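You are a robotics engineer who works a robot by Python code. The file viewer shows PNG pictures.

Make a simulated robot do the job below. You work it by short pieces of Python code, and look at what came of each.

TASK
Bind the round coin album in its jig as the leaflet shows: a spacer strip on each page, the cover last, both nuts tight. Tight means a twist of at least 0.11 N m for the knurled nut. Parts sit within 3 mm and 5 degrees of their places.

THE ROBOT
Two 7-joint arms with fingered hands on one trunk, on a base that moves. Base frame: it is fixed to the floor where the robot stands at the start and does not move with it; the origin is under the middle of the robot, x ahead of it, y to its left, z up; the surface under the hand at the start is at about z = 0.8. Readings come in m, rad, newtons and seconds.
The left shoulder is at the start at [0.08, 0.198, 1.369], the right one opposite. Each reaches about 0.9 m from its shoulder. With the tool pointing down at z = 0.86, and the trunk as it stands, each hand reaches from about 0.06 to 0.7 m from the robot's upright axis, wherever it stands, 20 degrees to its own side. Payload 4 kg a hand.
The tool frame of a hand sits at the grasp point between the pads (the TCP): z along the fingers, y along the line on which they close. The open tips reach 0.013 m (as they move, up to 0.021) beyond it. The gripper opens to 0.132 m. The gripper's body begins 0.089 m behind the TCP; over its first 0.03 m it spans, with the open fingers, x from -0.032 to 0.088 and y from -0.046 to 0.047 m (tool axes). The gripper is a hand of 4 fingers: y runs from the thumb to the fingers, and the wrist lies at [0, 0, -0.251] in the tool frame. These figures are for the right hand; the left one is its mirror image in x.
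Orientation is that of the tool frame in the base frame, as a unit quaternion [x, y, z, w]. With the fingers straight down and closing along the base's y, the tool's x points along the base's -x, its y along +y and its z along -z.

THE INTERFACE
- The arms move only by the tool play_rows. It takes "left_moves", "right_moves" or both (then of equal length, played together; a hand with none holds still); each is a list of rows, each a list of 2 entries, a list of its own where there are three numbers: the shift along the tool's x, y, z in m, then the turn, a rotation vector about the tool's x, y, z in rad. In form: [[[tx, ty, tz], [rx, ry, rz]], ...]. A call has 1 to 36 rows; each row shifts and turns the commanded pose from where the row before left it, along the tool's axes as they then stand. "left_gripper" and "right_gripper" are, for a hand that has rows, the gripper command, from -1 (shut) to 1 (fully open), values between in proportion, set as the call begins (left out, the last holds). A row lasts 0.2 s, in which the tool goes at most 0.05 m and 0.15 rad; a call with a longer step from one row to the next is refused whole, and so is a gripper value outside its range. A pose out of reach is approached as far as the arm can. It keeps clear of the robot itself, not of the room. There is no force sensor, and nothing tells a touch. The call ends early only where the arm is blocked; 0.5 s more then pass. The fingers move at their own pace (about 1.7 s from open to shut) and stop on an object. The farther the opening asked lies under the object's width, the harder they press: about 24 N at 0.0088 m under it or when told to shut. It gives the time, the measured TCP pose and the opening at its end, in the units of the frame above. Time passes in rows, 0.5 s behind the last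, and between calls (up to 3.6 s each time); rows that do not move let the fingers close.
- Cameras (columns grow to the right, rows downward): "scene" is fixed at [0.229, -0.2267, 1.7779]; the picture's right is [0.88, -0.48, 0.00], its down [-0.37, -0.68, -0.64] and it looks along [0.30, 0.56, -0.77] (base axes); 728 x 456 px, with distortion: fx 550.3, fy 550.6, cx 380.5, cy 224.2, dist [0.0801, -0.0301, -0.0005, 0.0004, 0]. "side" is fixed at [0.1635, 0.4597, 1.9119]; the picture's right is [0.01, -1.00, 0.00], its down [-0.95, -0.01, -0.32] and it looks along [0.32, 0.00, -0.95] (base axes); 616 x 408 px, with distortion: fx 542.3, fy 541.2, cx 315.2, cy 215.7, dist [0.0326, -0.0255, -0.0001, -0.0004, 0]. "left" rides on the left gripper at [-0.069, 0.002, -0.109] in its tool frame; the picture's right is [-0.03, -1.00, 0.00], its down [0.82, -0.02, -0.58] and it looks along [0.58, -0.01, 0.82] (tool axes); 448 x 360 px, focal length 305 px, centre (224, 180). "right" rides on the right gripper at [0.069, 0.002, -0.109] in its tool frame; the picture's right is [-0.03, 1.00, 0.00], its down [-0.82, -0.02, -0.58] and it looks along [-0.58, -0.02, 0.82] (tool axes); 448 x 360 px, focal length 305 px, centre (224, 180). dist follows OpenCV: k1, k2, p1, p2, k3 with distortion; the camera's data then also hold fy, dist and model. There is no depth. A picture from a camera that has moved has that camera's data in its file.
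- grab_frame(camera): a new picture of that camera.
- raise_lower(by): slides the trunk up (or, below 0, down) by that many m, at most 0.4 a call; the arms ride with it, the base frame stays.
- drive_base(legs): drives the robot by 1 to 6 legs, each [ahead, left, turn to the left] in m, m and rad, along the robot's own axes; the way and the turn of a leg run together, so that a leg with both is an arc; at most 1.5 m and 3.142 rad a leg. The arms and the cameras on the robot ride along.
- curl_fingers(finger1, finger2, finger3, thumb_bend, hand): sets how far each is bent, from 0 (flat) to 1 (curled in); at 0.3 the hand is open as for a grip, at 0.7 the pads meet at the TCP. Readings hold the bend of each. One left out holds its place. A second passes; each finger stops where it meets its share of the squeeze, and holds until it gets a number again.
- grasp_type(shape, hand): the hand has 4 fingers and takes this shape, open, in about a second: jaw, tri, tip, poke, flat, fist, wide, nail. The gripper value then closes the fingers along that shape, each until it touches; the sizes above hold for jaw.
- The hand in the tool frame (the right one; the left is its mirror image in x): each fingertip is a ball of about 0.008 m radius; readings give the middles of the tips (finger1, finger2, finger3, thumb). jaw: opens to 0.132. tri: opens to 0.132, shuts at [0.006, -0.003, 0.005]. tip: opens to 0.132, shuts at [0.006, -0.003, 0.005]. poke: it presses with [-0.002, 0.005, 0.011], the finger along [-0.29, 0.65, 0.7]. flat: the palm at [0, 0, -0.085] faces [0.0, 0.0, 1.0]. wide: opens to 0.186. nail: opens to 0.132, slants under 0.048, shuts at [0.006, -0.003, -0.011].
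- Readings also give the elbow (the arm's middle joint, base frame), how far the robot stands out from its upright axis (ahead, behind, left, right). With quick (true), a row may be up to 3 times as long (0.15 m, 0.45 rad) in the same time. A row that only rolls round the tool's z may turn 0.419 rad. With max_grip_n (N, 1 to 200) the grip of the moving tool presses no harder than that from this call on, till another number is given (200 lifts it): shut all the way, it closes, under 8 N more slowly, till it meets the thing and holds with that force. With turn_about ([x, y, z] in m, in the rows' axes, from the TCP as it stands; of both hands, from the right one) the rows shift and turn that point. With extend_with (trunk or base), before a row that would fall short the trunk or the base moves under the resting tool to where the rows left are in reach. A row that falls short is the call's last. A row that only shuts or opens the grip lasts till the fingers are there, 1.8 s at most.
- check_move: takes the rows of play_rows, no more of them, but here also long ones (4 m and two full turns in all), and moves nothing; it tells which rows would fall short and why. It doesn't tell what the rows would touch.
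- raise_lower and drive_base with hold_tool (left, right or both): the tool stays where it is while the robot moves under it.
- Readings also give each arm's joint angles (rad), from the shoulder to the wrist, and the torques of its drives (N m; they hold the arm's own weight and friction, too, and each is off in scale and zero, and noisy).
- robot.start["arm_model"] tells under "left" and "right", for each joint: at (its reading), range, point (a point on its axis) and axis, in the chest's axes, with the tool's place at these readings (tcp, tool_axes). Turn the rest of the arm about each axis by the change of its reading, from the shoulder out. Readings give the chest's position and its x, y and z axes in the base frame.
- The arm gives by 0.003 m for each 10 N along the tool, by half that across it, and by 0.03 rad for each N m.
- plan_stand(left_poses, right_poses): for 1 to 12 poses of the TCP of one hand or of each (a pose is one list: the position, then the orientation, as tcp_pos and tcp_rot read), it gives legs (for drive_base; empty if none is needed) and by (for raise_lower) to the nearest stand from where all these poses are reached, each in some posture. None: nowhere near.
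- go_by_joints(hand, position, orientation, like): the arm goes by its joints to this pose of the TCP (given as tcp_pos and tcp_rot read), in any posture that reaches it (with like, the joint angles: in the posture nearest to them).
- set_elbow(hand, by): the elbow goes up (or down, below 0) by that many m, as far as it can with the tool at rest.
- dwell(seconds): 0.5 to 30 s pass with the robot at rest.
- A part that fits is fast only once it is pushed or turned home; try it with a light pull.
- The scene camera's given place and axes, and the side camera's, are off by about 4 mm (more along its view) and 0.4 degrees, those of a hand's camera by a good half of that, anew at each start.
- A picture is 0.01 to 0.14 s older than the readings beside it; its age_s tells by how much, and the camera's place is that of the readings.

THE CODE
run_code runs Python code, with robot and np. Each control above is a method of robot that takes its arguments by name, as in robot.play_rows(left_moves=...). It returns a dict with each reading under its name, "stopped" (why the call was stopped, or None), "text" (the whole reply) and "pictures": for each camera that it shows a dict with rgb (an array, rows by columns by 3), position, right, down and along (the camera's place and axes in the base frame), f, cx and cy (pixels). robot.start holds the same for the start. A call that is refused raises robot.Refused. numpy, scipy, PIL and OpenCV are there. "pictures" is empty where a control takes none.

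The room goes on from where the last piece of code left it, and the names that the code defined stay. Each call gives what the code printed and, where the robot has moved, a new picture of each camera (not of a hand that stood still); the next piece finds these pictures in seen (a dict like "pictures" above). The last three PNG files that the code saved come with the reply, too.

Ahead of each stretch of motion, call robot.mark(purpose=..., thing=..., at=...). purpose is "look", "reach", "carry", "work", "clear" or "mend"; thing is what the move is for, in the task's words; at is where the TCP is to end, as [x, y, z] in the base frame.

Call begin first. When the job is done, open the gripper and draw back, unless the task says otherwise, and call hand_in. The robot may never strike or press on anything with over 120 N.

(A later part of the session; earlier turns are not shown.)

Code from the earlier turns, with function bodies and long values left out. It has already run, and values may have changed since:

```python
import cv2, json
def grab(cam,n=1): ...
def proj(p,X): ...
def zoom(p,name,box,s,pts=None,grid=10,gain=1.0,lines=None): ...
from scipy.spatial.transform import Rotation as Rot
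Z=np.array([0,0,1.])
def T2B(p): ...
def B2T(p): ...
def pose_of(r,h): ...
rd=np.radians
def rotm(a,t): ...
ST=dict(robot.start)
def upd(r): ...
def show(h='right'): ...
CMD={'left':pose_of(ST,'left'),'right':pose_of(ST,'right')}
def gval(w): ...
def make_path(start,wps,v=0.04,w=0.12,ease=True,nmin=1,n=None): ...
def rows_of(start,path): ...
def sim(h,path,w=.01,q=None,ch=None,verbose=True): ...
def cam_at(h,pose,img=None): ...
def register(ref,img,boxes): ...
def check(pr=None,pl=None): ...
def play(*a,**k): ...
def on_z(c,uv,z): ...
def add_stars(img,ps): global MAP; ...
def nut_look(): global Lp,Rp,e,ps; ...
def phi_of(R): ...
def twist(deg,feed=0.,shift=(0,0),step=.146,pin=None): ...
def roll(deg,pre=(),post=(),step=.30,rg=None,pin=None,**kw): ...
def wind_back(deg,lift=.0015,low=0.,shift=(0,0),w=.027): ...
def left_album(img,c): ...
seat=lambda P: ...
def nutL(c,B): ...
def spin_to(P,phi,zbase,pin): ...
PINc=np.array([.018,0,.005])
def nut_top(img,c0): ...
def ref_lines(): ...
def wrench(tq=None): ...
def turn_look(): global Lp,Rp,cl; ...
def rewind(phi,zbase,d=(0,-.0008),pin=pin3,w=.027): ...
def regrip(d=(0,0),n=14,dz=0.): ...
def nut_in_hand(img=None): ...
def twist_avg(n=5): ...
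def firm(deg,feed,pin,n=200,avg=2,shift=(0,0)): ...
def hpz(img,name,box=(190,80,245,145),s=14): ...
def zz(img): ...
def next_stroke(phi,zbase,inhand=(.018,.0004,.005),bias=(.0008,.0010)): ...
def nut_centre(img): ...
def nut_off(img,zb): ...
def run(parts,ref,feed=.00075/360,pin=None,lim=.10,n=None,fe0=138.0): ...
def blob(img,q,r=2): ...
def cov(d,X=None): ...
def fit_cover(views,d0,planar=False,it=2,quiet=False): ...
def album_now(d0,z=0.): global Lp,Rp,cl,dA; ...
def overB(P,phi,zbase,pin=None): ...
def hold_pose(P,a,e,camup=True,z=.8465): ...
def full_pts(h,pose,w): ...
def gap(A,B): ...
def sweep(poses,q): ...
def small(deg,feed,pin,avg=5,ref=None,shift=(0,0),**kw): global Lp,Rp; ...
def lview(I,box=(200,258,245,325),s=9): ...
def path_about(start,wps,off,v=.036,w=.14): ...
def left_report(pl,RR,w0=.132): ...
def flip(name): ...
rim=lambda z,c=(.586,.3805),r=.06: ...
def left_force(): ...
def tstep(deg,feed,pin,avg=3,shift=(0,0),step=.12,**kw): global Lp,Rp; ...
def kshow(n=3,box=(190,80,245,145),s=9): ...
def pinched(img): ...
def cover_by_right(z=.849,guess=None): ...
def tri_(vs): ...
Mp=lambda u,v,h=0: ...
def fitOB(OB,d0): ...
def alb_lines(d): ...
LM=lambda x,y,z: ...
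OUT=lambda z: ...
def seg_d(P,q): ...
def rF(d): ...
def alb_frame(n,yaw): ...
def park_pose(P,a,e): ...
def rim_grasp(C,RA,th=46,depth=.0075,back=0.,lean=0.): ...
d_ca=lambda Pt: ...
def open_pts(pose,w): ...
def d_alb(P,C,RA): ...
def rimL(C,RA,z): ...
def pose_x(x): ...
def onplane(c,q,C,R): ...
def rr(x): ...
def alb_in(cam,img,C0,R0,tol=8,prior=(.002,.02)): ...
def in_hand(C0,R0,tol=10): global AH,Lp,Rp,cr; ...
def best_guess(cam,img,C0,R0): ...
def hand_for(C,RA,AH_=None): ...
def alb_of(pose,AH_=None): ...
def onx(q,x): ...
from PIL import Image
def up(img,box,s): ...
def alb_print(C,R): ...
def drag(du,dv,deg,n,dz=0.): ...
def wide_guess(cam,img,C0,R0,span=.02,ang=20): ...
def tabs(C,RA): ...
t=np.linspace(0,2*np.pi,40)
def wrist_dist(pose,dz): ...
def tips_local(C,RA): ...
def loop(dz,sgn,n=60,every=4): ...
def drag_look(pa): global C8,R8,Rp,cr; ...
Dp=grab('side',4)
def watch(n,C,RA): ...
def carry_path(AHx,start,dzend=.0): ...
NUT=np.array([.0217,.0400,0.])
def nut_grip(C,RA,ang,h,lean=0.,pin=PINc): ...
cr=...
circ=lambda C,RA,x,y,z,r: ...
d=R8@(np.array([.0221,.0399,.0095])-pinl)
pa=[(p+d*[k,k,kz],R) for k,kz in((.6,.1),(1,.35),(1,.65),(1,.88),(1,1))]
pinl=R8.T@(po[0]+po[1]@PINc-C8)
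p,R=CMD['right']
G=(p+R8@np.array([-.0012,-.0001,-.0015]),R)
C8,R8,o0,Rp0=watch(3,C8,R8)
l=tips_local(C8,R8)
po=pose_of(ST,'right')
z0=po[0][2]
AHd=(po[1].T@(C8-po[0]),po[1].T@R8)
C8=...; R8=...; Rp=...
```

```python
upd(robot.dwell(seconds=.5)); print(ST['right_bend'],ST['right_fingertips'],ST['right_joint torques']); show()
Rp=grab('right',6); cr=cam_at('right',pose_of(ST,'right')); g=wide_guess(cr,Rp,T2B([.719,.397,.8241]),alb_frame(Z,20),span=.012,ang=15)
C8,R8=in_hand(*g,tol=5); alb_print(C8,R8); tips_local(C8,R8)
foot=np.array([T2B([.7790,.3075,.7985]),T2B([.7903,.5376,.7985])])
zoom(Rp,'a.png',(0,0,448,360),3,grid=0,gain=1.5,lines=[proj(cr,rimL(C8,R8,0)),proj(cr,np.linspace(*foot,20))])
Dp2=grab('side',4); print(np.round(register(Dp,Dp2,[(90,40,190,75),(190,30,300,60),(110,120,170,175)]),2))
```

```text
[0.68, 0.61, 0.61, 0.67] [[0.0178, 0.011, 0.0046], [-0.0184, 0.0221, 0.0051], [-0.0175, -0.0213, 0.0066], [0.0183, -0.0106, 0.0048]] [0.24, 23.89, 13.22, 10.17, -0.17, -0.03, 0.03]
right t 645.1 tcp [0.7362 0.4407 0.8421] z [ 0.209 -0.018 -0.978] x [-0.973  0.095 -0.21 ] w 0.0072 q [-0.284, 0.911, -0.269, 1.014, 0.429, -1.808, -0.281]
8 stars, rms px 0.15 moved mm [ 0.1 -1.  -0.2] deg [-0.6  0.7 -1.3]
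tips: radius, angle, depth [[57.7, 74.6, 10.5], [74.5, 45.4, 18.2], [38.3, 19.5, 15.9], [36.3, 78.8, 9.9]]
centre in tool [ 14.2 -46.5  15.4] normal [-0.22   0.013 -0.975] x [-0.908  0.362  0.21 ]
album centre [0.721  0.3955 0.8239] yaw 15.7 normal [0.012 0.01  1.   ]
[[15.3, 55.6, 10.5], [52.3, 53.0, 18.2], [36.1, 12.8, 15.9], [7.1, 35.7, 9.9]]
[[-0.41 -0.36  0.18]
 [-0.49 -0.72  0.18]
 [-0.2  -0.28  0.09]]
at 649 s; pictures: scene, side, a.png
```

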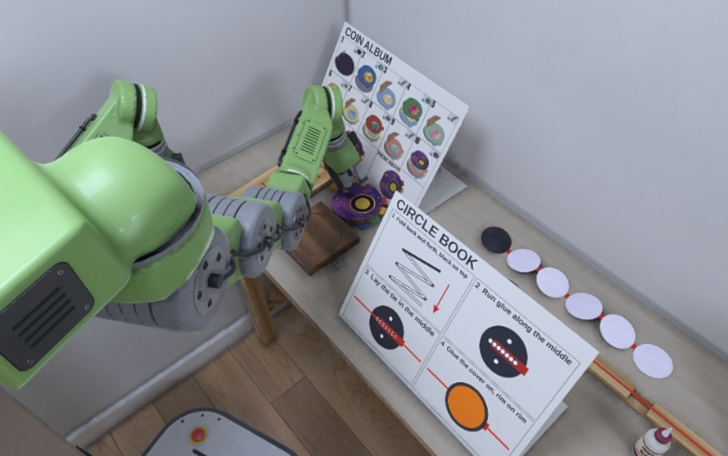

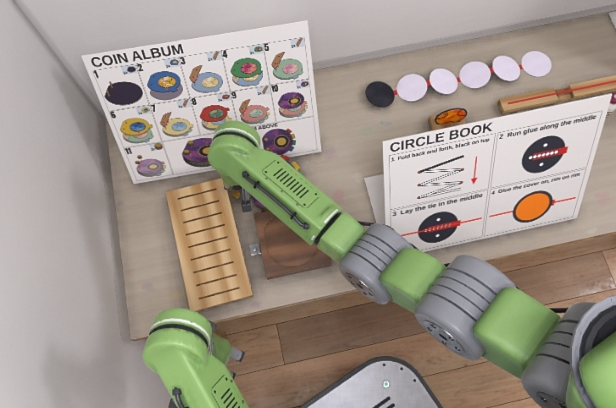

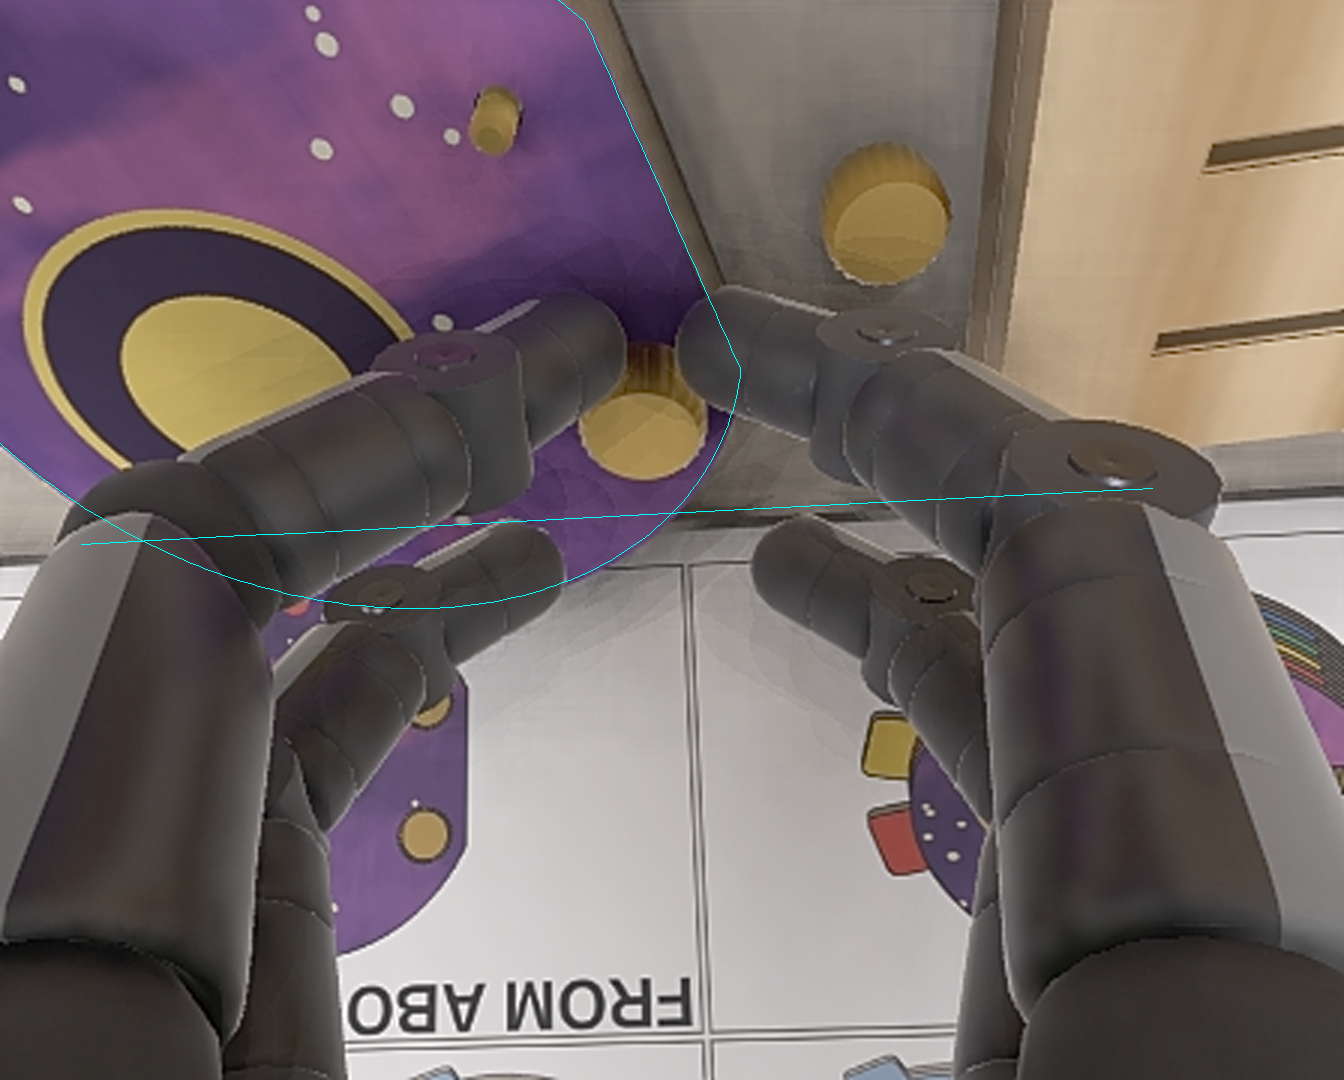

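```python
CA=np.r_[C8[:2],.8241]; RAl=alb_frame(Z,15.7)
G=rim_grasp(CA,RAl,42.5,.0118); p,R=CMD['right']
up1=[(p+[0,0,z]+T2B([-.002*k,0,0]),R) for z,k in((.005,.5),(.015,1),(.025,1))]
hov=(G[0]+[0,0,.040],G[1])
pa=make_path(up1[-1],[hov],v=.02,w=.1,nmin=8)
AHn=(G[1].T@(CA-G[0]),G[1].T@RAl)
def turn_path(start,AHx,steps):
    "steps: (du,dv,deg) totals per row, about the album's centre"
    p,R=start; c=p+R@AHx[0]; out=[]
    for du,dv,dg in steps:
        Rk=rotm(Z,rd(dg))@R; out.append((c+T2B([du,dv,0])-Rk@AHx[0],Rk))
    return out
steps=[(-.003*min(1,k/3),-.0125*min(1,k/4),64*(k/12 if k<12 else 1)) for k in range(1,13)]
tp=turn_path(G,AHn,steps); sim('right',up1+pa+[G]+tp)
if check(up1+pa+[(G[0]+[0,0,.02],G[1]),G]+tp):
    robot.mark(purpose='mend',thing='coin album',at=hov[0].tolist())
    play(right=up1)
    play(right=pa,rg=gval(.125),max_grip_n=30); print(ST['right_bend'],ST['right_fingertips'])
    C8,R8=in_hand(CA,RAl); C8,R8=in_hand(C8,R8,tol=4); alb_print(C8,R8); tips_local(C8,R8)
```

```text
right rows 24 ik err 0.0002 leaflet clr 0.072 q end [-0.16  0.9  -0.27  0.98  0.64 -1.97 -0.99] qmin [-0.29  0.9  -0.3   0.91  0.44 -2.11 -0.99] qmax [-0.16  0.96 -0.25  1.08  0.72 -1.83  0.23]
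every row is in reach
right n 3 err mm [-1.7  0.6 -1. ] mrad [ 2. -2. -1.] w 0.0078 q [-0.286, 0.885, -0.239, 1.1, 0.487, -1.929, -0.232] t 653.5
right n 8 err mm [-0.8  0.7 -0.4] mrad [-0. -6. -3.] w 0.124 q [-0.178, 0.901, -0.237, 1.061, 0.73, -2.126, 0.239] t 655.5
[0.32, 0.32, 0.32, 0.33] [[0.0176, 0.0711, 0.0051], [-0.0177, 0.0705, 0.0046], [-0.0178, -0.0711, 0.005], [0.0178, -0.0692, 0.0042]]
12 stars, rms px 4.56 moved mm [-0.9 -1.5 -0.5] deg [ 0.6  0.5 -5.4]
tips: radius, angle, depth [[75.6, 62.4, 27.7], [74.3, 35.1, 28.8], [71.0, -118.9, 28.7], [69.9, -148.2, 28.9]]
centre in tool [-0.9 -2.  33.3] normal [-0.019 -0.002 -1.   ] x [-0.74   0.672  0.013]
17 stars, rms px 0.09 moved mm [-0.  -0.2 -0.1] deg [-0.5  0.1 -0.3]
tips: radius, angle, depth [[75.5, 62.6, 28.4], [74.3, 35.4, 29.5], [71.1, -118.6, 28.2], [69.9, -147.9, 28.5]]
centre in tool [-0.9 -2.1 33.4] normal [-0.016  0.006 -1.   ] x [-0.744  0.668  0.016]
album centre [0.7201 0.3938 0.8235] yaw 10.0 normal [ 0.01  -0.003  1.   ]
[[34.7, 67.0, 28.4], [60.5, 43.0, 29.5], [-34.0, -62.4, 28.2], [-59.2, -37.2, 28.5]]
at 655 s; pictures: scene, right, side
```

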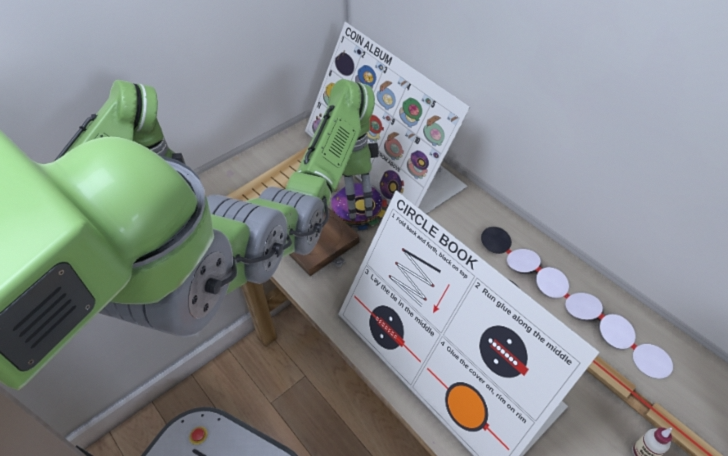

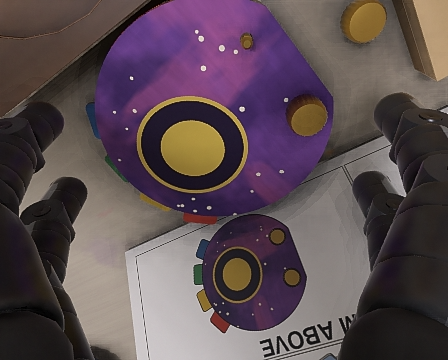

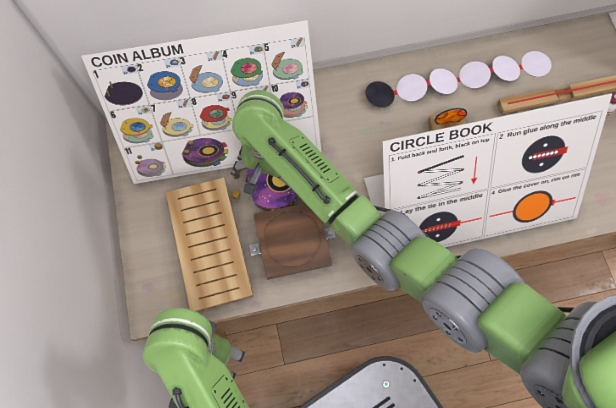

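```python
pm,Rm=pose_of(ST,'right'); p,R=CMD['right']; off=p-pm
CA=np.r_[C8[:2],C8[2]]+T2B([.0004,0,0]); RAl=alb_frame(Z,10.0)
G=rim_grasp(CA,RAl,46.8,.0116); G=(G[0]+off,G[1])
pa=[(p+(G[0]-p)*[k,k,kz],G[1]) for k,kz in((.7,.12),(1,.38),(1,.62),(1,.8),(1,.93),(1,1))]
robot.mark(purpose='mend',thing='coin album',at=G[0].tolist())
play(right=pa); print(ST['right_joint torques'])
C8,R8,o,Rp=watch(2,C8,R8); l=tips_local(C8,R8); print(np.round(np.hypot(l[:,0],l[:,1]),1),np.round(np.degrees(np.arctan2(l[:,1],l[:,0])),1))
if l[:,2].mean()<-10:
    upd(robot.curl_fingers(finger1=.352,thumb_bend=.354,finger2=.352,finger3=.356,hand='right'))
    print(ST['right_bend'],ST['right_fingertips'],ST['right_joint torques'])
    C8,R8=in_hand(C8,R8,tol=8); alb_print(C8,R8)
```

```text
right n 6 err mm [-1.3  0.7  0.3] mrad [-3. -3.  2.] w 0.124 q [-0.175, 0.925, -0.267, 0.927, 0.618, -1.923, 0.147] t 657.0
[0.22, 23.83, 13.05, 10.48, -0.07, -0.08, 0.09]
centre in tool xyz, tilt x y, yaw
[[ 0.  -0.3 -7.1 -0.8  0.2 43.5]
 [ 0.  -0.3 -7.1 -0.8  0.2 43.5]]
[[36.5, 63.7, -12.2], [61.3, 38.4, -10.5], [-35.7, -63.8, -12.0], [-60.2, -37.9, -11.7]]
[73.5 72.4 73.1 71.1] [  60.2   32.1 -119.2 -147.8]
[0.35, 0.35, 0.34, 0.35] [[0.0182, 0.0647, 0.0044], [-0.0182, 0.0669, 0.0059], [-0.018, -0.0674, 0.0046], [0.0188, -0.0654, 0.0049]] [0.75, 24.42, 13.38, 10.77, -0.07, 0.09, 0.04]
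18 stars, rms px 0.11 moved mm [0.9 0.8 0.2] deg [-0.1 -0.1  0.8]
tips: radius, angle, depth [[66.4, 61.5, -11.3], [68.6, 30.2, -12.3], [70.6, -119.4, -11.8], [68.8, -150.0, -12.6]]
centre in tool [-0.   0.9 -7. ] normal [-0.014  0.006 -1.   ] x [-0.715  0.699  0.014]
album centre [0.7208 0.3944 0.8249] yaw 11.2 normal [ 0.009 -0.     1.   ]
at 658 s; pictures: scene, right, side
```

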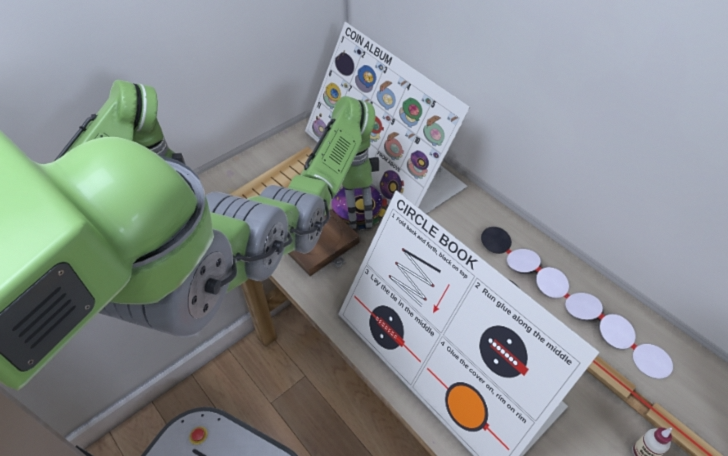

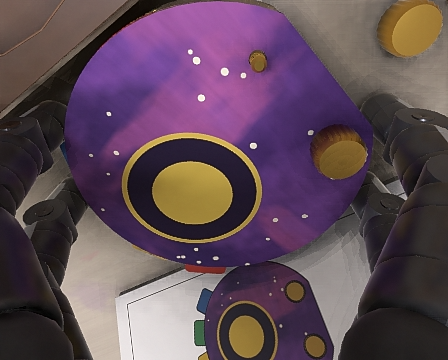

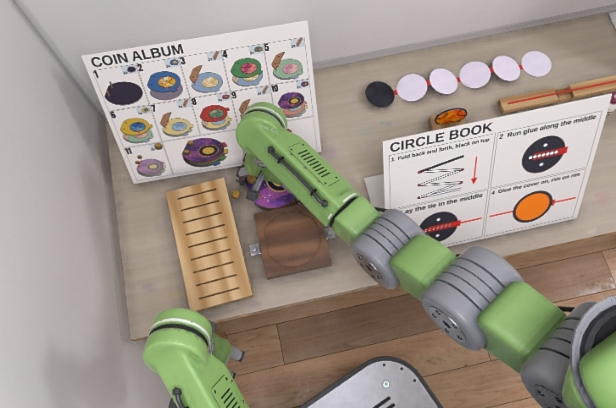

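```python
AHd=AH
steps=[(-.0018*min(1,k/3),-.012*min(1,k/4),dg) for k,dg in zip(range(1,7),(2,6,12,19,26,31))]
tp=turn_path(CMD['right'],AHd,steps)
robot.mark(purpose='mend',thing='coin album',at=tp[-1][0].tolist())
play(right=tp); print(ST['right_bend'],ST['right_fingertips'],ST['right_joint torques'])
C8,R8,o,Rp=watch(2,*alb_of(pose_of(ST,'right'),AHd)); l=tips_local(C8,R8); alb_print(C8,R8)
zoom(Rp,'a.png',(0,0,448,360),2,grid=0,gain=1.4,lines=[proj(cam_at('right',pose_of(ST,'right')),rimL(C8,R8,0))])
if abs(o[-1,5]-44.4)<3 and abs(o[-1,0])<2.5:
    du=.7185-B2T(C8)[0]; du=float(np.clip(du,-.0015,.0015))
    tp=turn_path(CMD['right'],AHd,[(du*min(1,k/2),0,dg) for k,dg in zip(range(1,7),(3,9,16,23,30,34))])
    robot.mark(purpose='mend',thing='coin album',at=tp[-1][0].tolist())
    play(right=tp); print(ST['right_bend'],ST['right_fingertips'],ST['right_joint torques'])
    C8,R8=in_hand(*alb_of(pose_of(ST,'right'),AHd)); alb_print(C8,R8)
    zoom(Rp,'b.png',(0,0,448,360),3,grid=0,gain=1.4,lines=[proj(cr,rimL(C8,R8,0))])
```

```text
right n 6 err mm [-0.1  0.4  1.7] mrad [ 1. -8.  2.] w 0.1166 q [-0.155, 0.871, -0.237, 0.988, 0.644, -1.974, -0.389] t 659.6
[0.35, 0.35, 0.34, 0.35] [[0.0183, 0.0658, 0.0052], [-0.0174, 0.065, 0.0051], [-0.018, -0.0674, 0.0046], [0.0184, -0.0673, 0.0054]] [0.53, 21.74, 10.53, 7.95, -0.08, 0.01, 0.01]
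centre in tool xyz, tilt x y, yaw
[[  3.1   0.4 -17.5  -5.3  -0.7  43.2]
 [  3.4   0.4 -17.7  -4.6  -3.2  42.9]]
[[34.1, 55.6, -27.7], [59.7, 30.9, -24.7], [-30.0, -66.2, -16.6], [-56.6, -41.5, -20.4]]
album centre [0.7163 0.3819 0.8367] yaw 40.8 normal [ 0.07  -0.06   0.996]
at 660 s; pictures: scene, right, side, a.png
```

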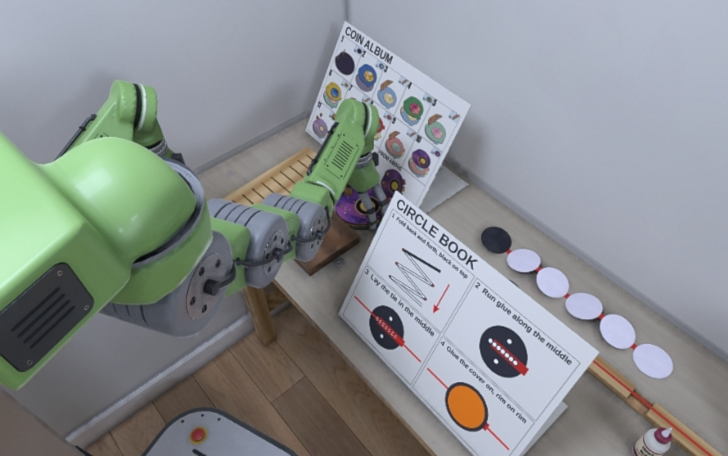

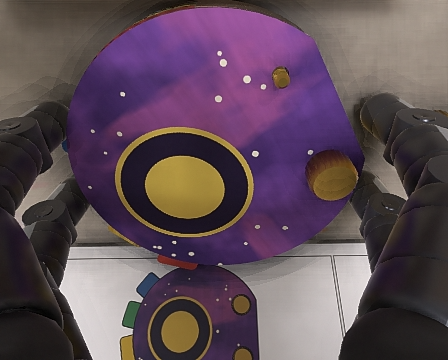

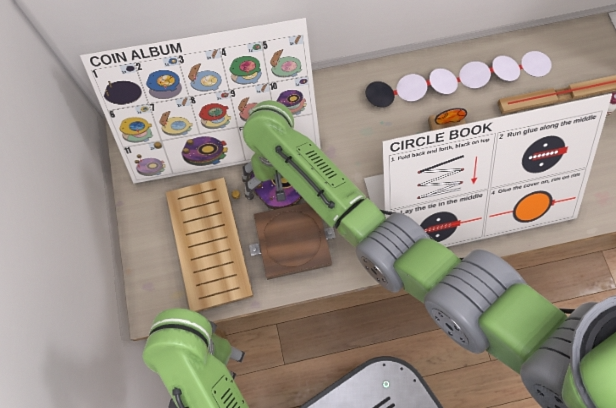

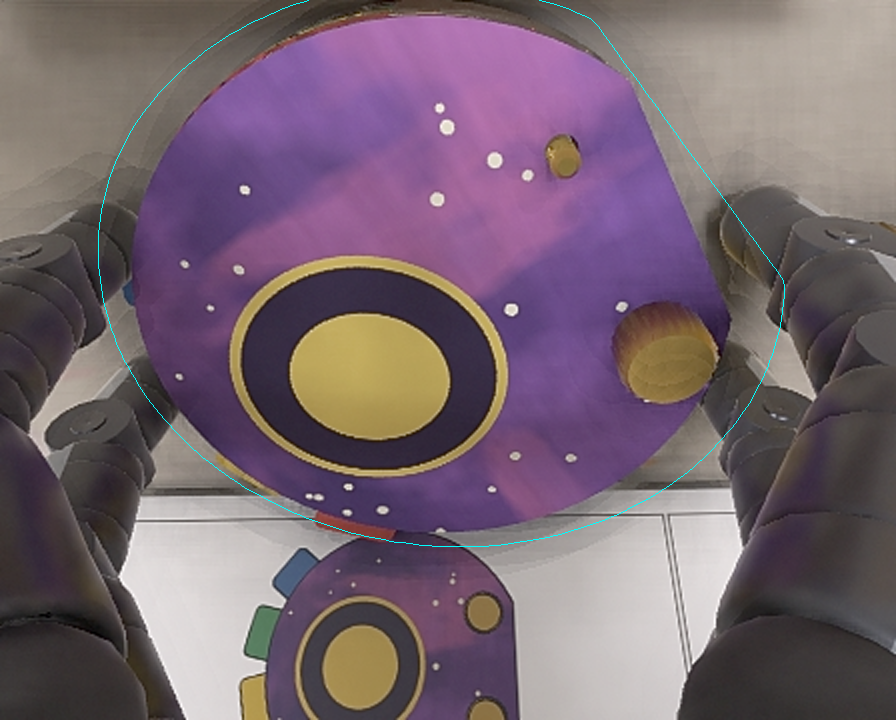

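```python
Rp=grab('right',6); cr=cam_at('right',pose_of(ST,'right')); g=wide_guess(cr,Rp,T2B([.719,.382,.8241]),alb_frame(Z,28),span=.006,ang=15)
C8,R8=in_hand(*g,tol=5); alb_print(C8,R8); tips_local(C8,R8)
zoom(Rp,'a.png',(0,0,448,360),3,grid=20,gain=1.5,lines=[proj(cr,rimL(C8,R8,0)),proj(cr,np.linspace(*foot,20))])
Dp2=grab('side',4); 
Image.fromarray(np.vstack([cv2.resize(x['rgb'][10:200,60:340],None,fx=3,fy=3,interpolation=cv2.INTER_CUBIC) for x in(Dp,Dp2)])).save('b.png')
```

```text
18 stars, rms px 0.10 moved mm [-0.9  0.1 -0.1] deg [0.3 0.4 0.4]
tips: radius, angle, depth [[69.0, 76.7, -10.8], [66.9, 46.3, -10.2], [69.1, -107.1, -9.1], [70.2, -137.4, -10.4]]
centre in tool [-2.2 -0.2 -5. ] normal [-0.015 -0.004 -1.   ] x [-0.862  0.507  0.01 ]
album centre [0.722  0.3811 0.824 ] yaw 28.4 normal [ 0.006 -0.006  1.   ]
[[15.9, 67.1, -10.8], [46.2, 48.4, -10.2], [-20.4, -66.1, -9.1], [-51.7, -47.5, -10.4]]
at 666 s; pictures: a.png, b.png
```

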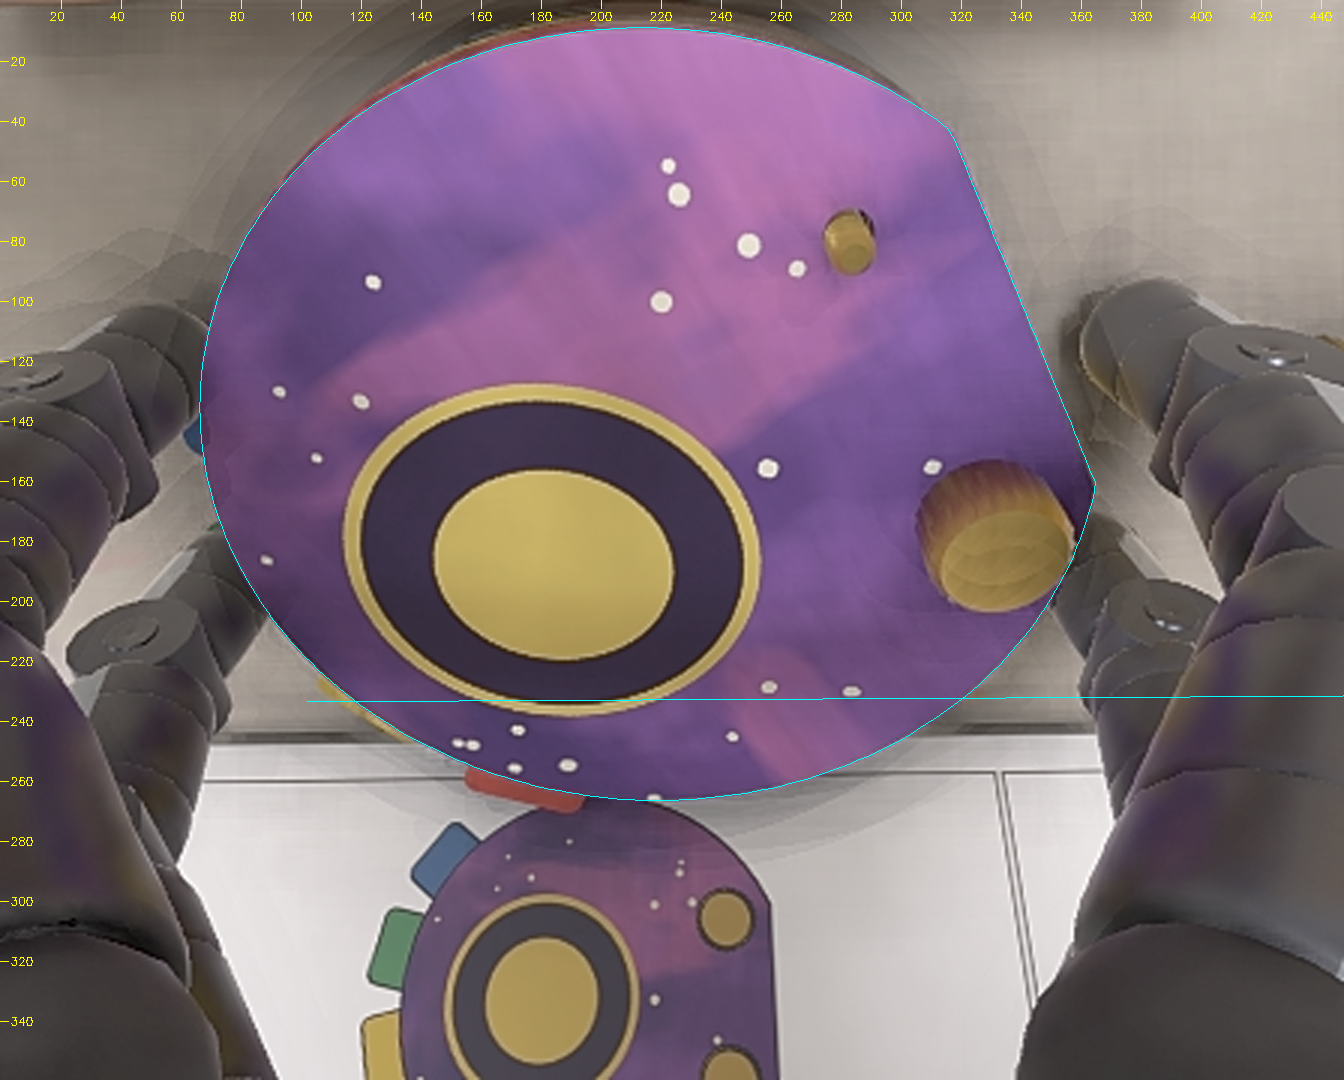

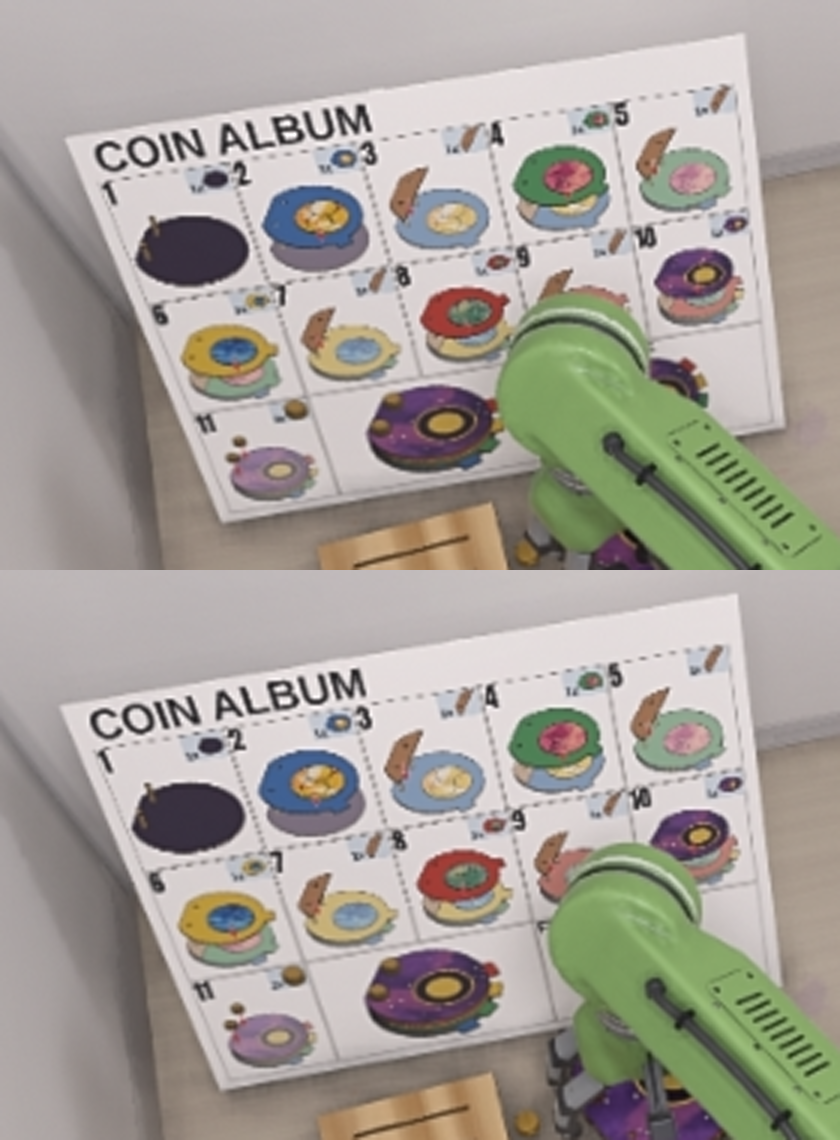

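```python
p,R=CMD['right']; pm,Rm=pose_of(ST,'right'); print(np.round(B2T(p),4),np.round(B2T(pm),4),phi_of(R))
du=.7166-B2T(pm)[0]
def hp(dg,dz,k=1): return (p+T2B([du*k,0,dz]),rotm(Z,rd(dg))@R)
pa=[hp(0,.0035,.4),hp(-4,.004,.9),hp(-10,.004),hp(-14.5,.003),hp(-15,0),hp(-15,-.0008)]
robot.mark(purpose='mend',thing='coin album',at=pa[-1][0].tolist())
play(right=pa); print(ST['right_bend'],ST['right_fingertips'],ST['right_joint torques'])
C8,R8=in_hand(C8+T2B([du,0,0]),R8,tol=12); C8,R8=in_hand(C8,R8,tol=4); alb_print(C8,R8)
```

```text
[0.72   0.381  0.8173] [0.7198 0.3814 0.819 ] -2.1999999999999837
right n 6 err mm [-0.1  2.   0.3] mrad [-7. -4. -2.] w 0.1165 q [-0.161, 0.86, -0.23, 0.991, 0.646, -1.981, -0.113] t 667.7
[0.35, 0.35, 0.34, 0.35] [[0.0183, 0.0658, 0.0052], [-0.0174, 0.065, 0.0051], [-0.018, -0.0674, 0.0046], [0.0184, -0.0673, 0.0054]] [-0.34, 23.93, 11.91, 8.72, -0.06, 0.09, 0.03]
17 stars, rms px 3.63 moved mm [0.9 1.4 0.3] deg [-0.4  0.  -2.8]
tips: radius, angle, depth [[68.7, 65.1, -13.2], [66.1, 34.4, -12.6], [69.5, -120.4, -11.8], [71.0, -150.3, -13.0]]
centre in tool [-3.   0.4 -7.6] normal [-0.012 -0.002 -1.   ] x [-0.733  0.681  0.007]
18 stars, rms px 0.09 moved mm [ 0.1  0.  -0. ] deg [-0.1  0.1 -0.1]
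tips: radius, angle, depth [[68.7, 65.2, -13.0], [66.1, 34.6, -12.4], [69.6, -120.3, -12.0], [71.1, -150.2, -13.2]]
centre in tool [-3.1  0.5 -7.5] normal [-0.013  0.    -1.   ] x [-0.734  0.679  0.01 ]
album centre [0.7197 0.3826 0.8244] yaw 25.5 normal [0.008 0.004 1.   ]
at 668 s; pictures: scene, right, side
```

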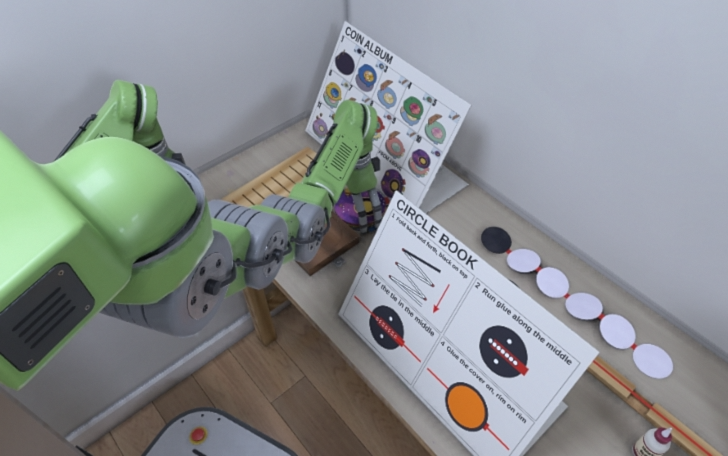

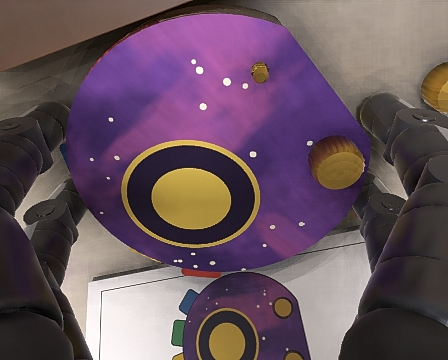

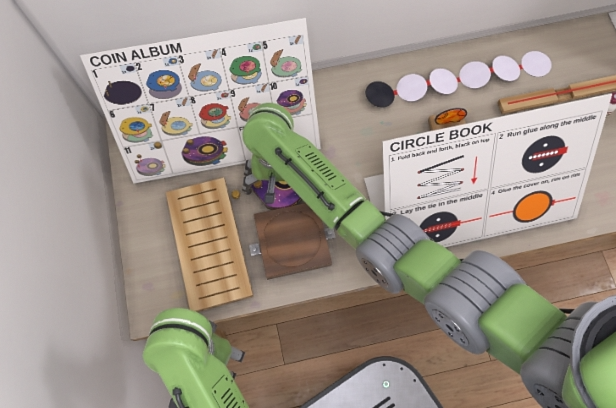

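```python
p,R=CMD['right']; AHd=AH
pa=[(p,rotm(Z,rd(dg))@R) for dg in(2,6,12,18,24,30,36,41,45,47.5)]
if check(pa):
    robot.mark(purpose='mend',thing='coin album',at=pa[-1][0].tolist())
    play(right=pa); print(ST['right_bend'],ST['right_fingertips'],ST['right_joint torques'])
    Rp=grab('right',3); cr=cam_at('right',pose_of(ST,'right')); C,RA=alb_of(pose_of(ST,'right'),AHd)
    g=wide_guess(cr,Rp,C,rotm(Z,rd(-10))@RA,span=.006,ang=18)
    C8,R8=in_hand(*g,tol=5); alb_print(C8,R8); tips_local(C8,R8)
    zoom(Rp,'a.png',(0,0,448,360),3,grid=20,gain=1.5,lines=[proj(cr,rimL(C8,R8,0))])
```

```text
every row is in reach
right n 10 err mm [-0.3  1.6  1.5] mrad [-5. -5. -4.] w 0.116 q [-0.161, 0.846, -0.202, 0.981, 0.646, -1.983, -0.941] t 670.2
[0.35, 0.34, 0.35, 0.35] [[0.0183, 0.0658, 0.0052], [-0.0178, 0.067, 0.0054], [-0.0178, -0.0651, 0.0048], [0.0177, -0.0648, 0.0046]] [0.44, 22.89, 12.27, 9.66, 0.0, -0.21, 0.09]
18 stars, rms px 0.10 moved mm [-0.4  0.3 -0.6] deg [ 0.3 -0.2 -0.4]
tips: radius, angle, depth [[67.2, 68.2, -12.5], [66.0, 36.8, -12.4], [68.9, -119.9, -11.5], [70.7, -149.4, -11.5]]
centre in tool [-4.3  2.4 -6.9] normal [-0.007 -0.003 -1.   ] x [-0.751  0.66   0.004]
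album centre [0.7189 0.3868 0.8249] yaw 71.4 normal [0.003 0.007 1.   ]
[[25.0, 62.4, -12.5], [52.9, 39.5, -12.4], [-34.4, -59.7, -11.5], [-60.8, -36.0, -11.5]]
at 670 s; pictures: scene, right, side, a.png
```

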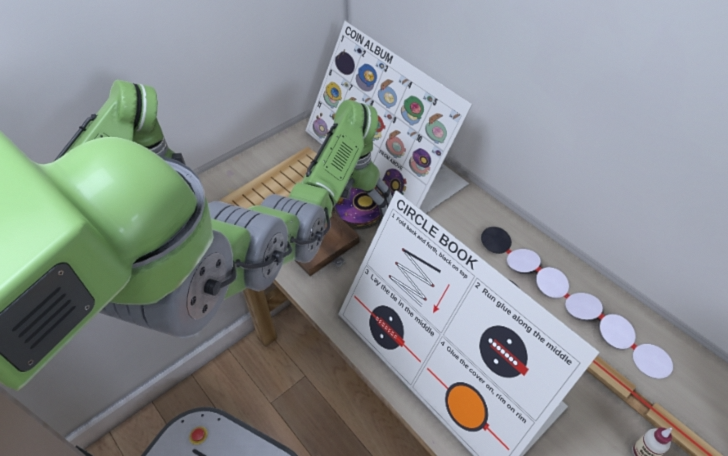

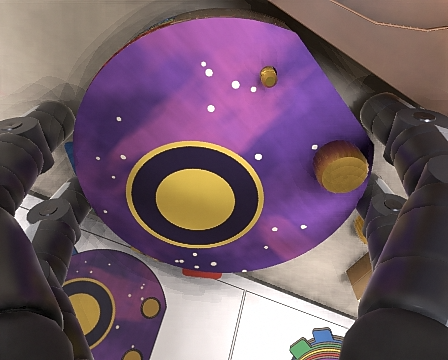

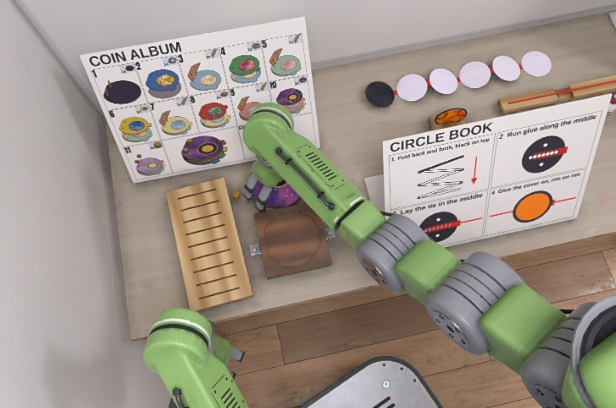

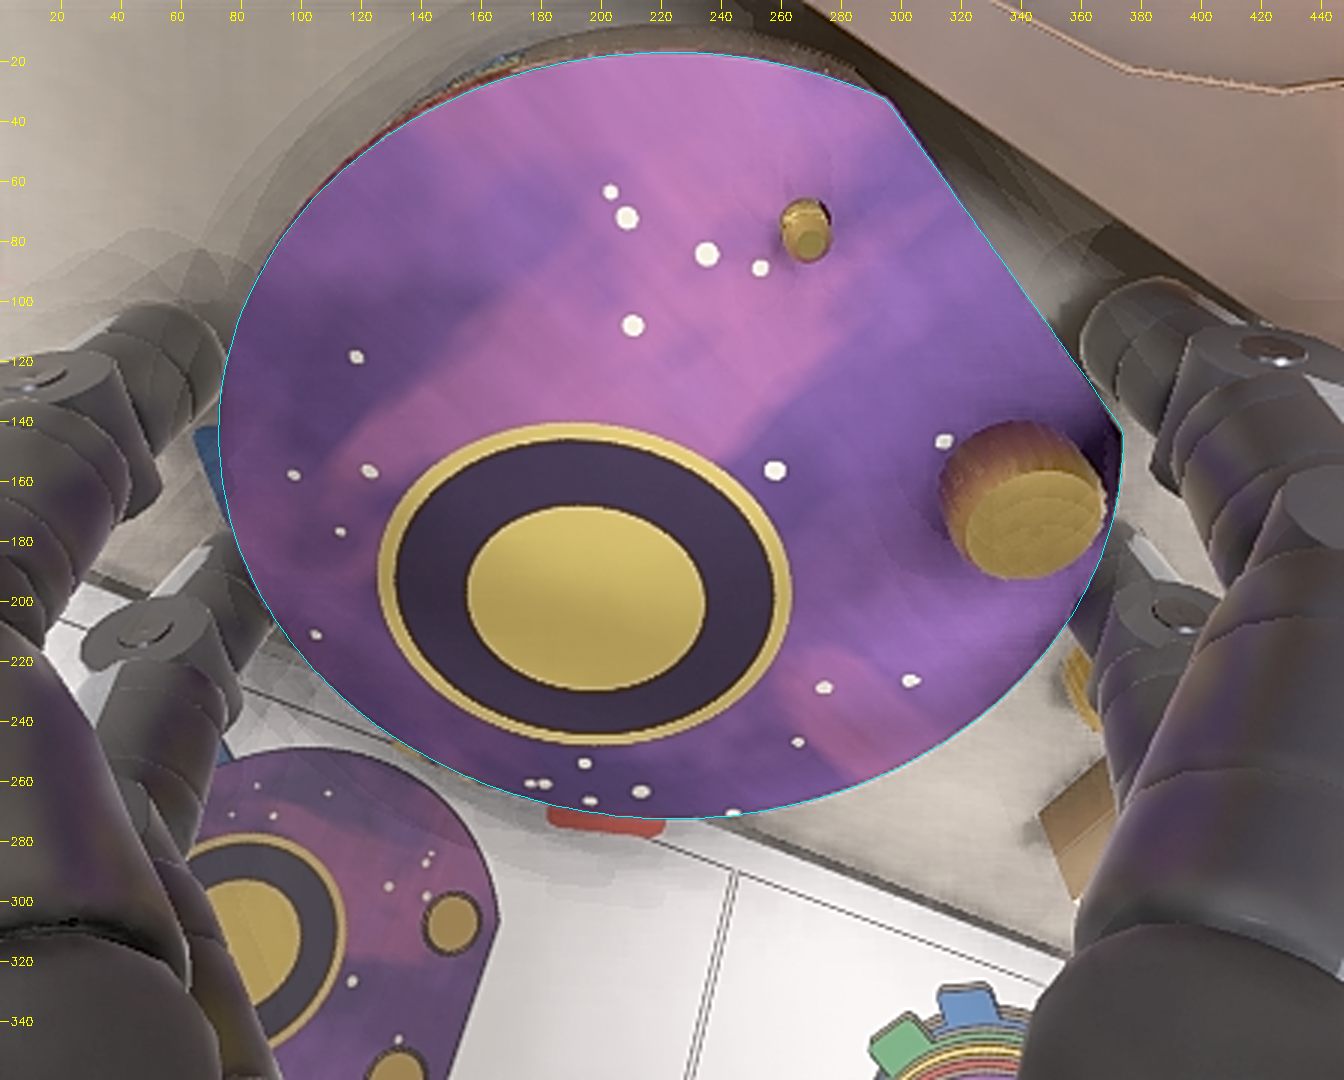

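```python
ZT,ZJ,UJ=.7986,.824,.6567
LB=np.r_[rimL(np.zeros(3),np.eye(3),-.0255),tabs(np.zeros(3),np.eye(3))-[0,0,.0005]]
gx,gy=np.meshgrid(np.arange(-.06,.0601,.001),np.arange(-.06,.0541,.001)); m_=np.hypot(gx,gy)<=.06
LD=np.r_[LB,np.c_[gx[m_],gy[m_],np.full(m_.sum(),-.0255)]]
def rest(C,RA):
    P=B2T(C+LD@RA.T); on=(P[:,0]<=UJ)&(P[:,1]>.309)&(P[:,1]<.4505)
    return ZT-P[:,2].min(),(ZJ-P[on,2].min() if on.any() else -1),P
def sled(C0,yaw0,keys):
    "keys: (tilt, heading turn, advance of the trailing edge) totals"
    R0=alb_frame(Z,yaw0); Tl=np.array([.06*np.cos(rd(-118.5)),.06*np.sin(rd(-118.5)),-.0255]); T=C0+R0@Tl; out=[]; pa_=0; ph=0
    for al,dh,adv in keys:
        hd=rd(yaw0+61.5+(dh+ph)/2); T=T+T2B([np.cos(hd),np.sin(hd),0])*(adv-pa_); pa_=adv; ph=dh
        hd=rd(yaw0+61.5+dh); ax=T2B([np.sin(hd),-np.cos(hd),0]); RA=rotm(ax,rd(al))@rotm(Z,rd(dh))@R0; C=T-RA@Tl
        a,b,P=rest(C,RA); C=C+Z*max(a,b); out.append((C,RA,a,b,(d_ca(P)+.007).min()))
    return out
keys=[(4,0,0),(8,0,0),(14,0,.001),(20,0,.004),(25,1,.009),(27.5,6,.014),(28,13,.018),(28,21,.022),(28,29,.027),(28,36,.033),(28,42,.040),(28,46,.049),(27,47,.058),(23,47,.066),(17,47,.072),(11,47,.078),(5,47,.086),(1,47,.096),(0,47,.104)]
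CA=np.r_[C8[:2],.8241]; S_=sled(CA,71.4,keys)
GN=nut_grip(CA,alb_frame(Z,71.4),-28.5,.0085,10); AHs=(GN[1].T@(CA-GN[0]),GN[1].T@alb_frame(Z,71.4)); print(phi_of(GN[1]),np.round(B2T(GN[1][:,2]),2))
sp=[hand_for(c,r,AHs) for c,r,*_ in S_]
for k,(c,r,a,b,lf),h in zip(keys,S_,sp): print(k,'C',np.round(B2T(c),3),'gap table %.1f jig %.1f leaflet %.1f'%((max(a,b)-a)*1e3,(max(a,b)-b)*1e3 if b>-1 else 99,lf*1e3),'tcp',np.round(B2T(h[0]),3))
al=[GN]+sp; print(np.round([Rot.from_matrix(al[i][1].T@al[i+1][1]).magnitude() for i in range(len(sp))],3))
p,R=CMD['right']; up1=[(p+[0,0,z],R) for z in(.004,.016,.032,.044)]
hov=(GN[0]+[0,0,.024],GN[1]); pa=make_path(up1[-1],[(hov[0]*.6+up1[-1][0]*.4+[0,0,.008],Rot.from_rotvec(.6*Rot.from_matrix(hov[1]@R.T).as_rotvec()).as_matrix()@R),hov],w=.145)
print(len(pa)); Q,cl,_=sim('right',up1+pa+[GN]+sp)
print(robot.check_move(right_moves=rows_of(CMD['right'],[up1[-1],hov,GN]+sp))['text'][:300])
print('hand to album leaflet',min((d_ca(B2T(open_pts(h,.018)[0]))-open_pts(h,.018)[1]).min() for h in sp))
```

```text
-47.099999999999994 [ 0.12 -0.13 -0.98]
(4, 0, 0) C [0.72  0.385 0.828] gap table 0.0 jig 99.0 leaflet 1.7 tcp [0.702 0.405 0.847]
(8, 0, 0) C [0.722 0.384 0.832] gap table 0.0 jig 99.0 leaflet 1.4 tcp [0.704 0.403 0.853]
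(14, 0, 0.001) C [0.724 0.382 0.838] gap table 0.0 jig 99.0 leaflet 1.1 tcp [0.707 0.399 0.861]
(20, 0, 0.004) C [0.725 0.381 0.845] gap table 0.0 jig 99.0 leaflet 2.0 tcp [0.71  0.396 0.87 ]
(25, 1, 0.009) C [0.723 0.381 0.85 ] gap table 0.0 jig 99.0 leaflet 4.7 tcp [0.71  0.394 0.877]
(27.5, 6, 0.014) C [0.719 0.38  0.852] gap table 0.0 jig 17.7 leaflet 9.6 tcp [0.705 0.392 0.88 ]
(28, 13, 0.018) C [0.713 0.378 0.852] gap table 0.0 jig 15.7 leaflet 14.9 tcp [0.698 0.388 0.88 ]
(28, 21, 0.022) C [0.706 0.375 0.852] gap table 0.0 jig 14.3 leaflet 20.7 tcp [0.691 0.383 0.88 ]
(28, 29, 0.027) C [0.7   0.372 0.852] gap table 0.0 jig 13.6 leaflet 27.0 tcp [0.683 0.377 0.88 ]
(28, 36, 0.033) C [0.693 0.369 0.852] gap table 0.0 jig 13.2 leaflet 32.8 tcp [0.675 0.372 0.88 ]
(28, 42, 0.04) C [0.685 0.365 0.852] gap table 0.0 jig 12.1 leaflet 39.4 tcp [0.668 0.367 0.88 ]
(28, 46, 0.049) C [0.676 0.363 0.852] gap table 0.0 jig 9.2 leaflet 47.2 tcp [0.658 0.363 0.88 ]
(27, 47, 0.058) C [0.666 0.362 0.851] gap table 0.0 jig 3.6 leaflet 55.1 tcp [0.648 0.362 0.879]
(23, 47, 0.066) C [0.655 0.362 0.853] gap table 5.0 jig 0.0 leaflet 62.3 tcp [0.635 0.362 0.879]
(17, 47, 0.072) C [0.644 0.362 0.855] gap table 13.1 jig 0.0 leaflet 68.0 tcp [0.621 0.362 0.879]
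(11, 47, 0.078) C [0.634 0.362 0.854] gap table 19.3 jig 0.0 leaflet 73.9 tcp [0.609 0.362 0.876]
(5, 47, 0.086) C [0.622 0.362 0.853] gap table 23.4 jig 0.0 leaflet 81.6 tcp [0.595 0.362 0.872]
(1, 47, 0.096) C [0.61  0.362 0.85 ] gap table 25.2 jig 0.0 leaflet 90.9 tcp [0.582 0.362 0.867]
(0, 47, 0.104) C [0.602 0.362 0.849] gap table 25.4 jig 0.0 leaflet 98.0 tcp [0.573 0.362 0.866]
[0.07  0.07  0.105 0.105 0.089 0.098 0.122 0.14  0.14  0.122 0.105 0.07  0.025 0.07  0.105 0.105 0.105 0.07  0.017]
11
right rows 35 ik err 0.0001 leaflet clr 0.046 q end [-0.35  0.16  0.15  1.76  0.88 -2.52  0.07] qmin [-0.35  0.16 -0.2   0.88  0.53 -2.83 -0.94] qmax [-0.06  0.95  0.26  1.76  1.41 -1.99  0.62]
every row is in reach
right fingertips at the last pose, as now bent (base frame): [[0.436, 0.551, 0.857], [0.47, 0.56, 0.864], [0.501, 0.432, 0.864], [0.467, 0.424, 0.857]]
hand to album leaflet 0.05718713332368457
at 670 s; pictures: scene, side
```

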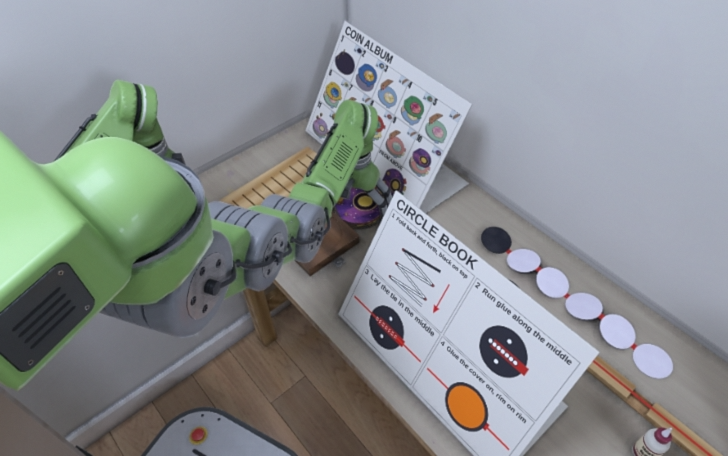

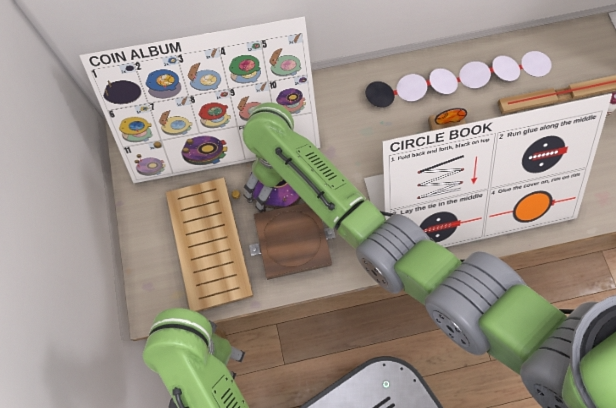

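```python
robot.mark(purpose='mend',thing='far knurled nut',at=hov[0].tolist())
play(right=up1)
play(right=pa,rg=gval(.028),max_grip_n=30); print(ST['right_bend'],ST['right_fingertips'])
Rp=grab('right',3); cr=cam_at('right',pose_of(ST,'right')); g=wide_guess(cr,Rp,CA,alb_frame(Z,71.4),span=.006,ang=6)
C8,R8=in_hand(*g,tol=5); alb_print(C8,R8); tips_local(C8,R8); po=pose_of(ST,'right')
pinl=R8.T@(po[0]+po[1]@PINc-C8); print('pinch local',np.round(pinl*1e3,1))
zoom(Rp,'a.png',(150,50,290,150),8,grid=10,gain=1.3,lines=[proj(cr,circ(C8,R8,NUT[0],NUT[1],.012,.0081))])
```

```text
right n 4 err mm [-1.1 -1.  -0.2] mrad [-6. -3. -4.] w 0.116 q [-0.157, 0.81, -0.138, 1.098, 0.775, -2.203, -0.819] t 671.5
right n 11 err mm [-0.7  1.2  0.2] mrad [-1. -1. -2.] w 0.0269 q [-0.291, 0.74, -0.052, 1.1, 0.599, -2.199, 0.628] t 674.1
[0.62, 0.62, 0.62, 0.62] [[0.0184, 0.0218, 0.0052], [-0.0174, 0.0221, 0.0053], [-0.0186, -0.0211, 0.0048], [0.0177, -0.0228, 0.0043]]
3 stars, rms px 0.04 moved mm [ 0.4  0.6 -0.4] deg [-0.1  0.5  0. ]
tips: radius, angle, depth [[53.4, 36.1, 32.8], [26.5, 0.9, 39.0], [23.4, 120.6, 39.4], [52.5, 85.9, 33.4]]
centre in tool [-23.3  -1.2  45.9] normal [-0.178  0.008 -0.984] x [ 0.473  0.877 -0.079]
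album centre [0.7188 0.3854 0.8237] yaw 71.4 normal [0.008 0.002 1.   ]
[[43.2, 31.5, 32.8], [26.5, 0.4, 39.0], [-11.9, 20.2, 39.4], [3.8, 52.4, 33.4]]
pinch local [23.9 41.6 32.9]
at 674 s; pictures: scene, right, side, a.png
```

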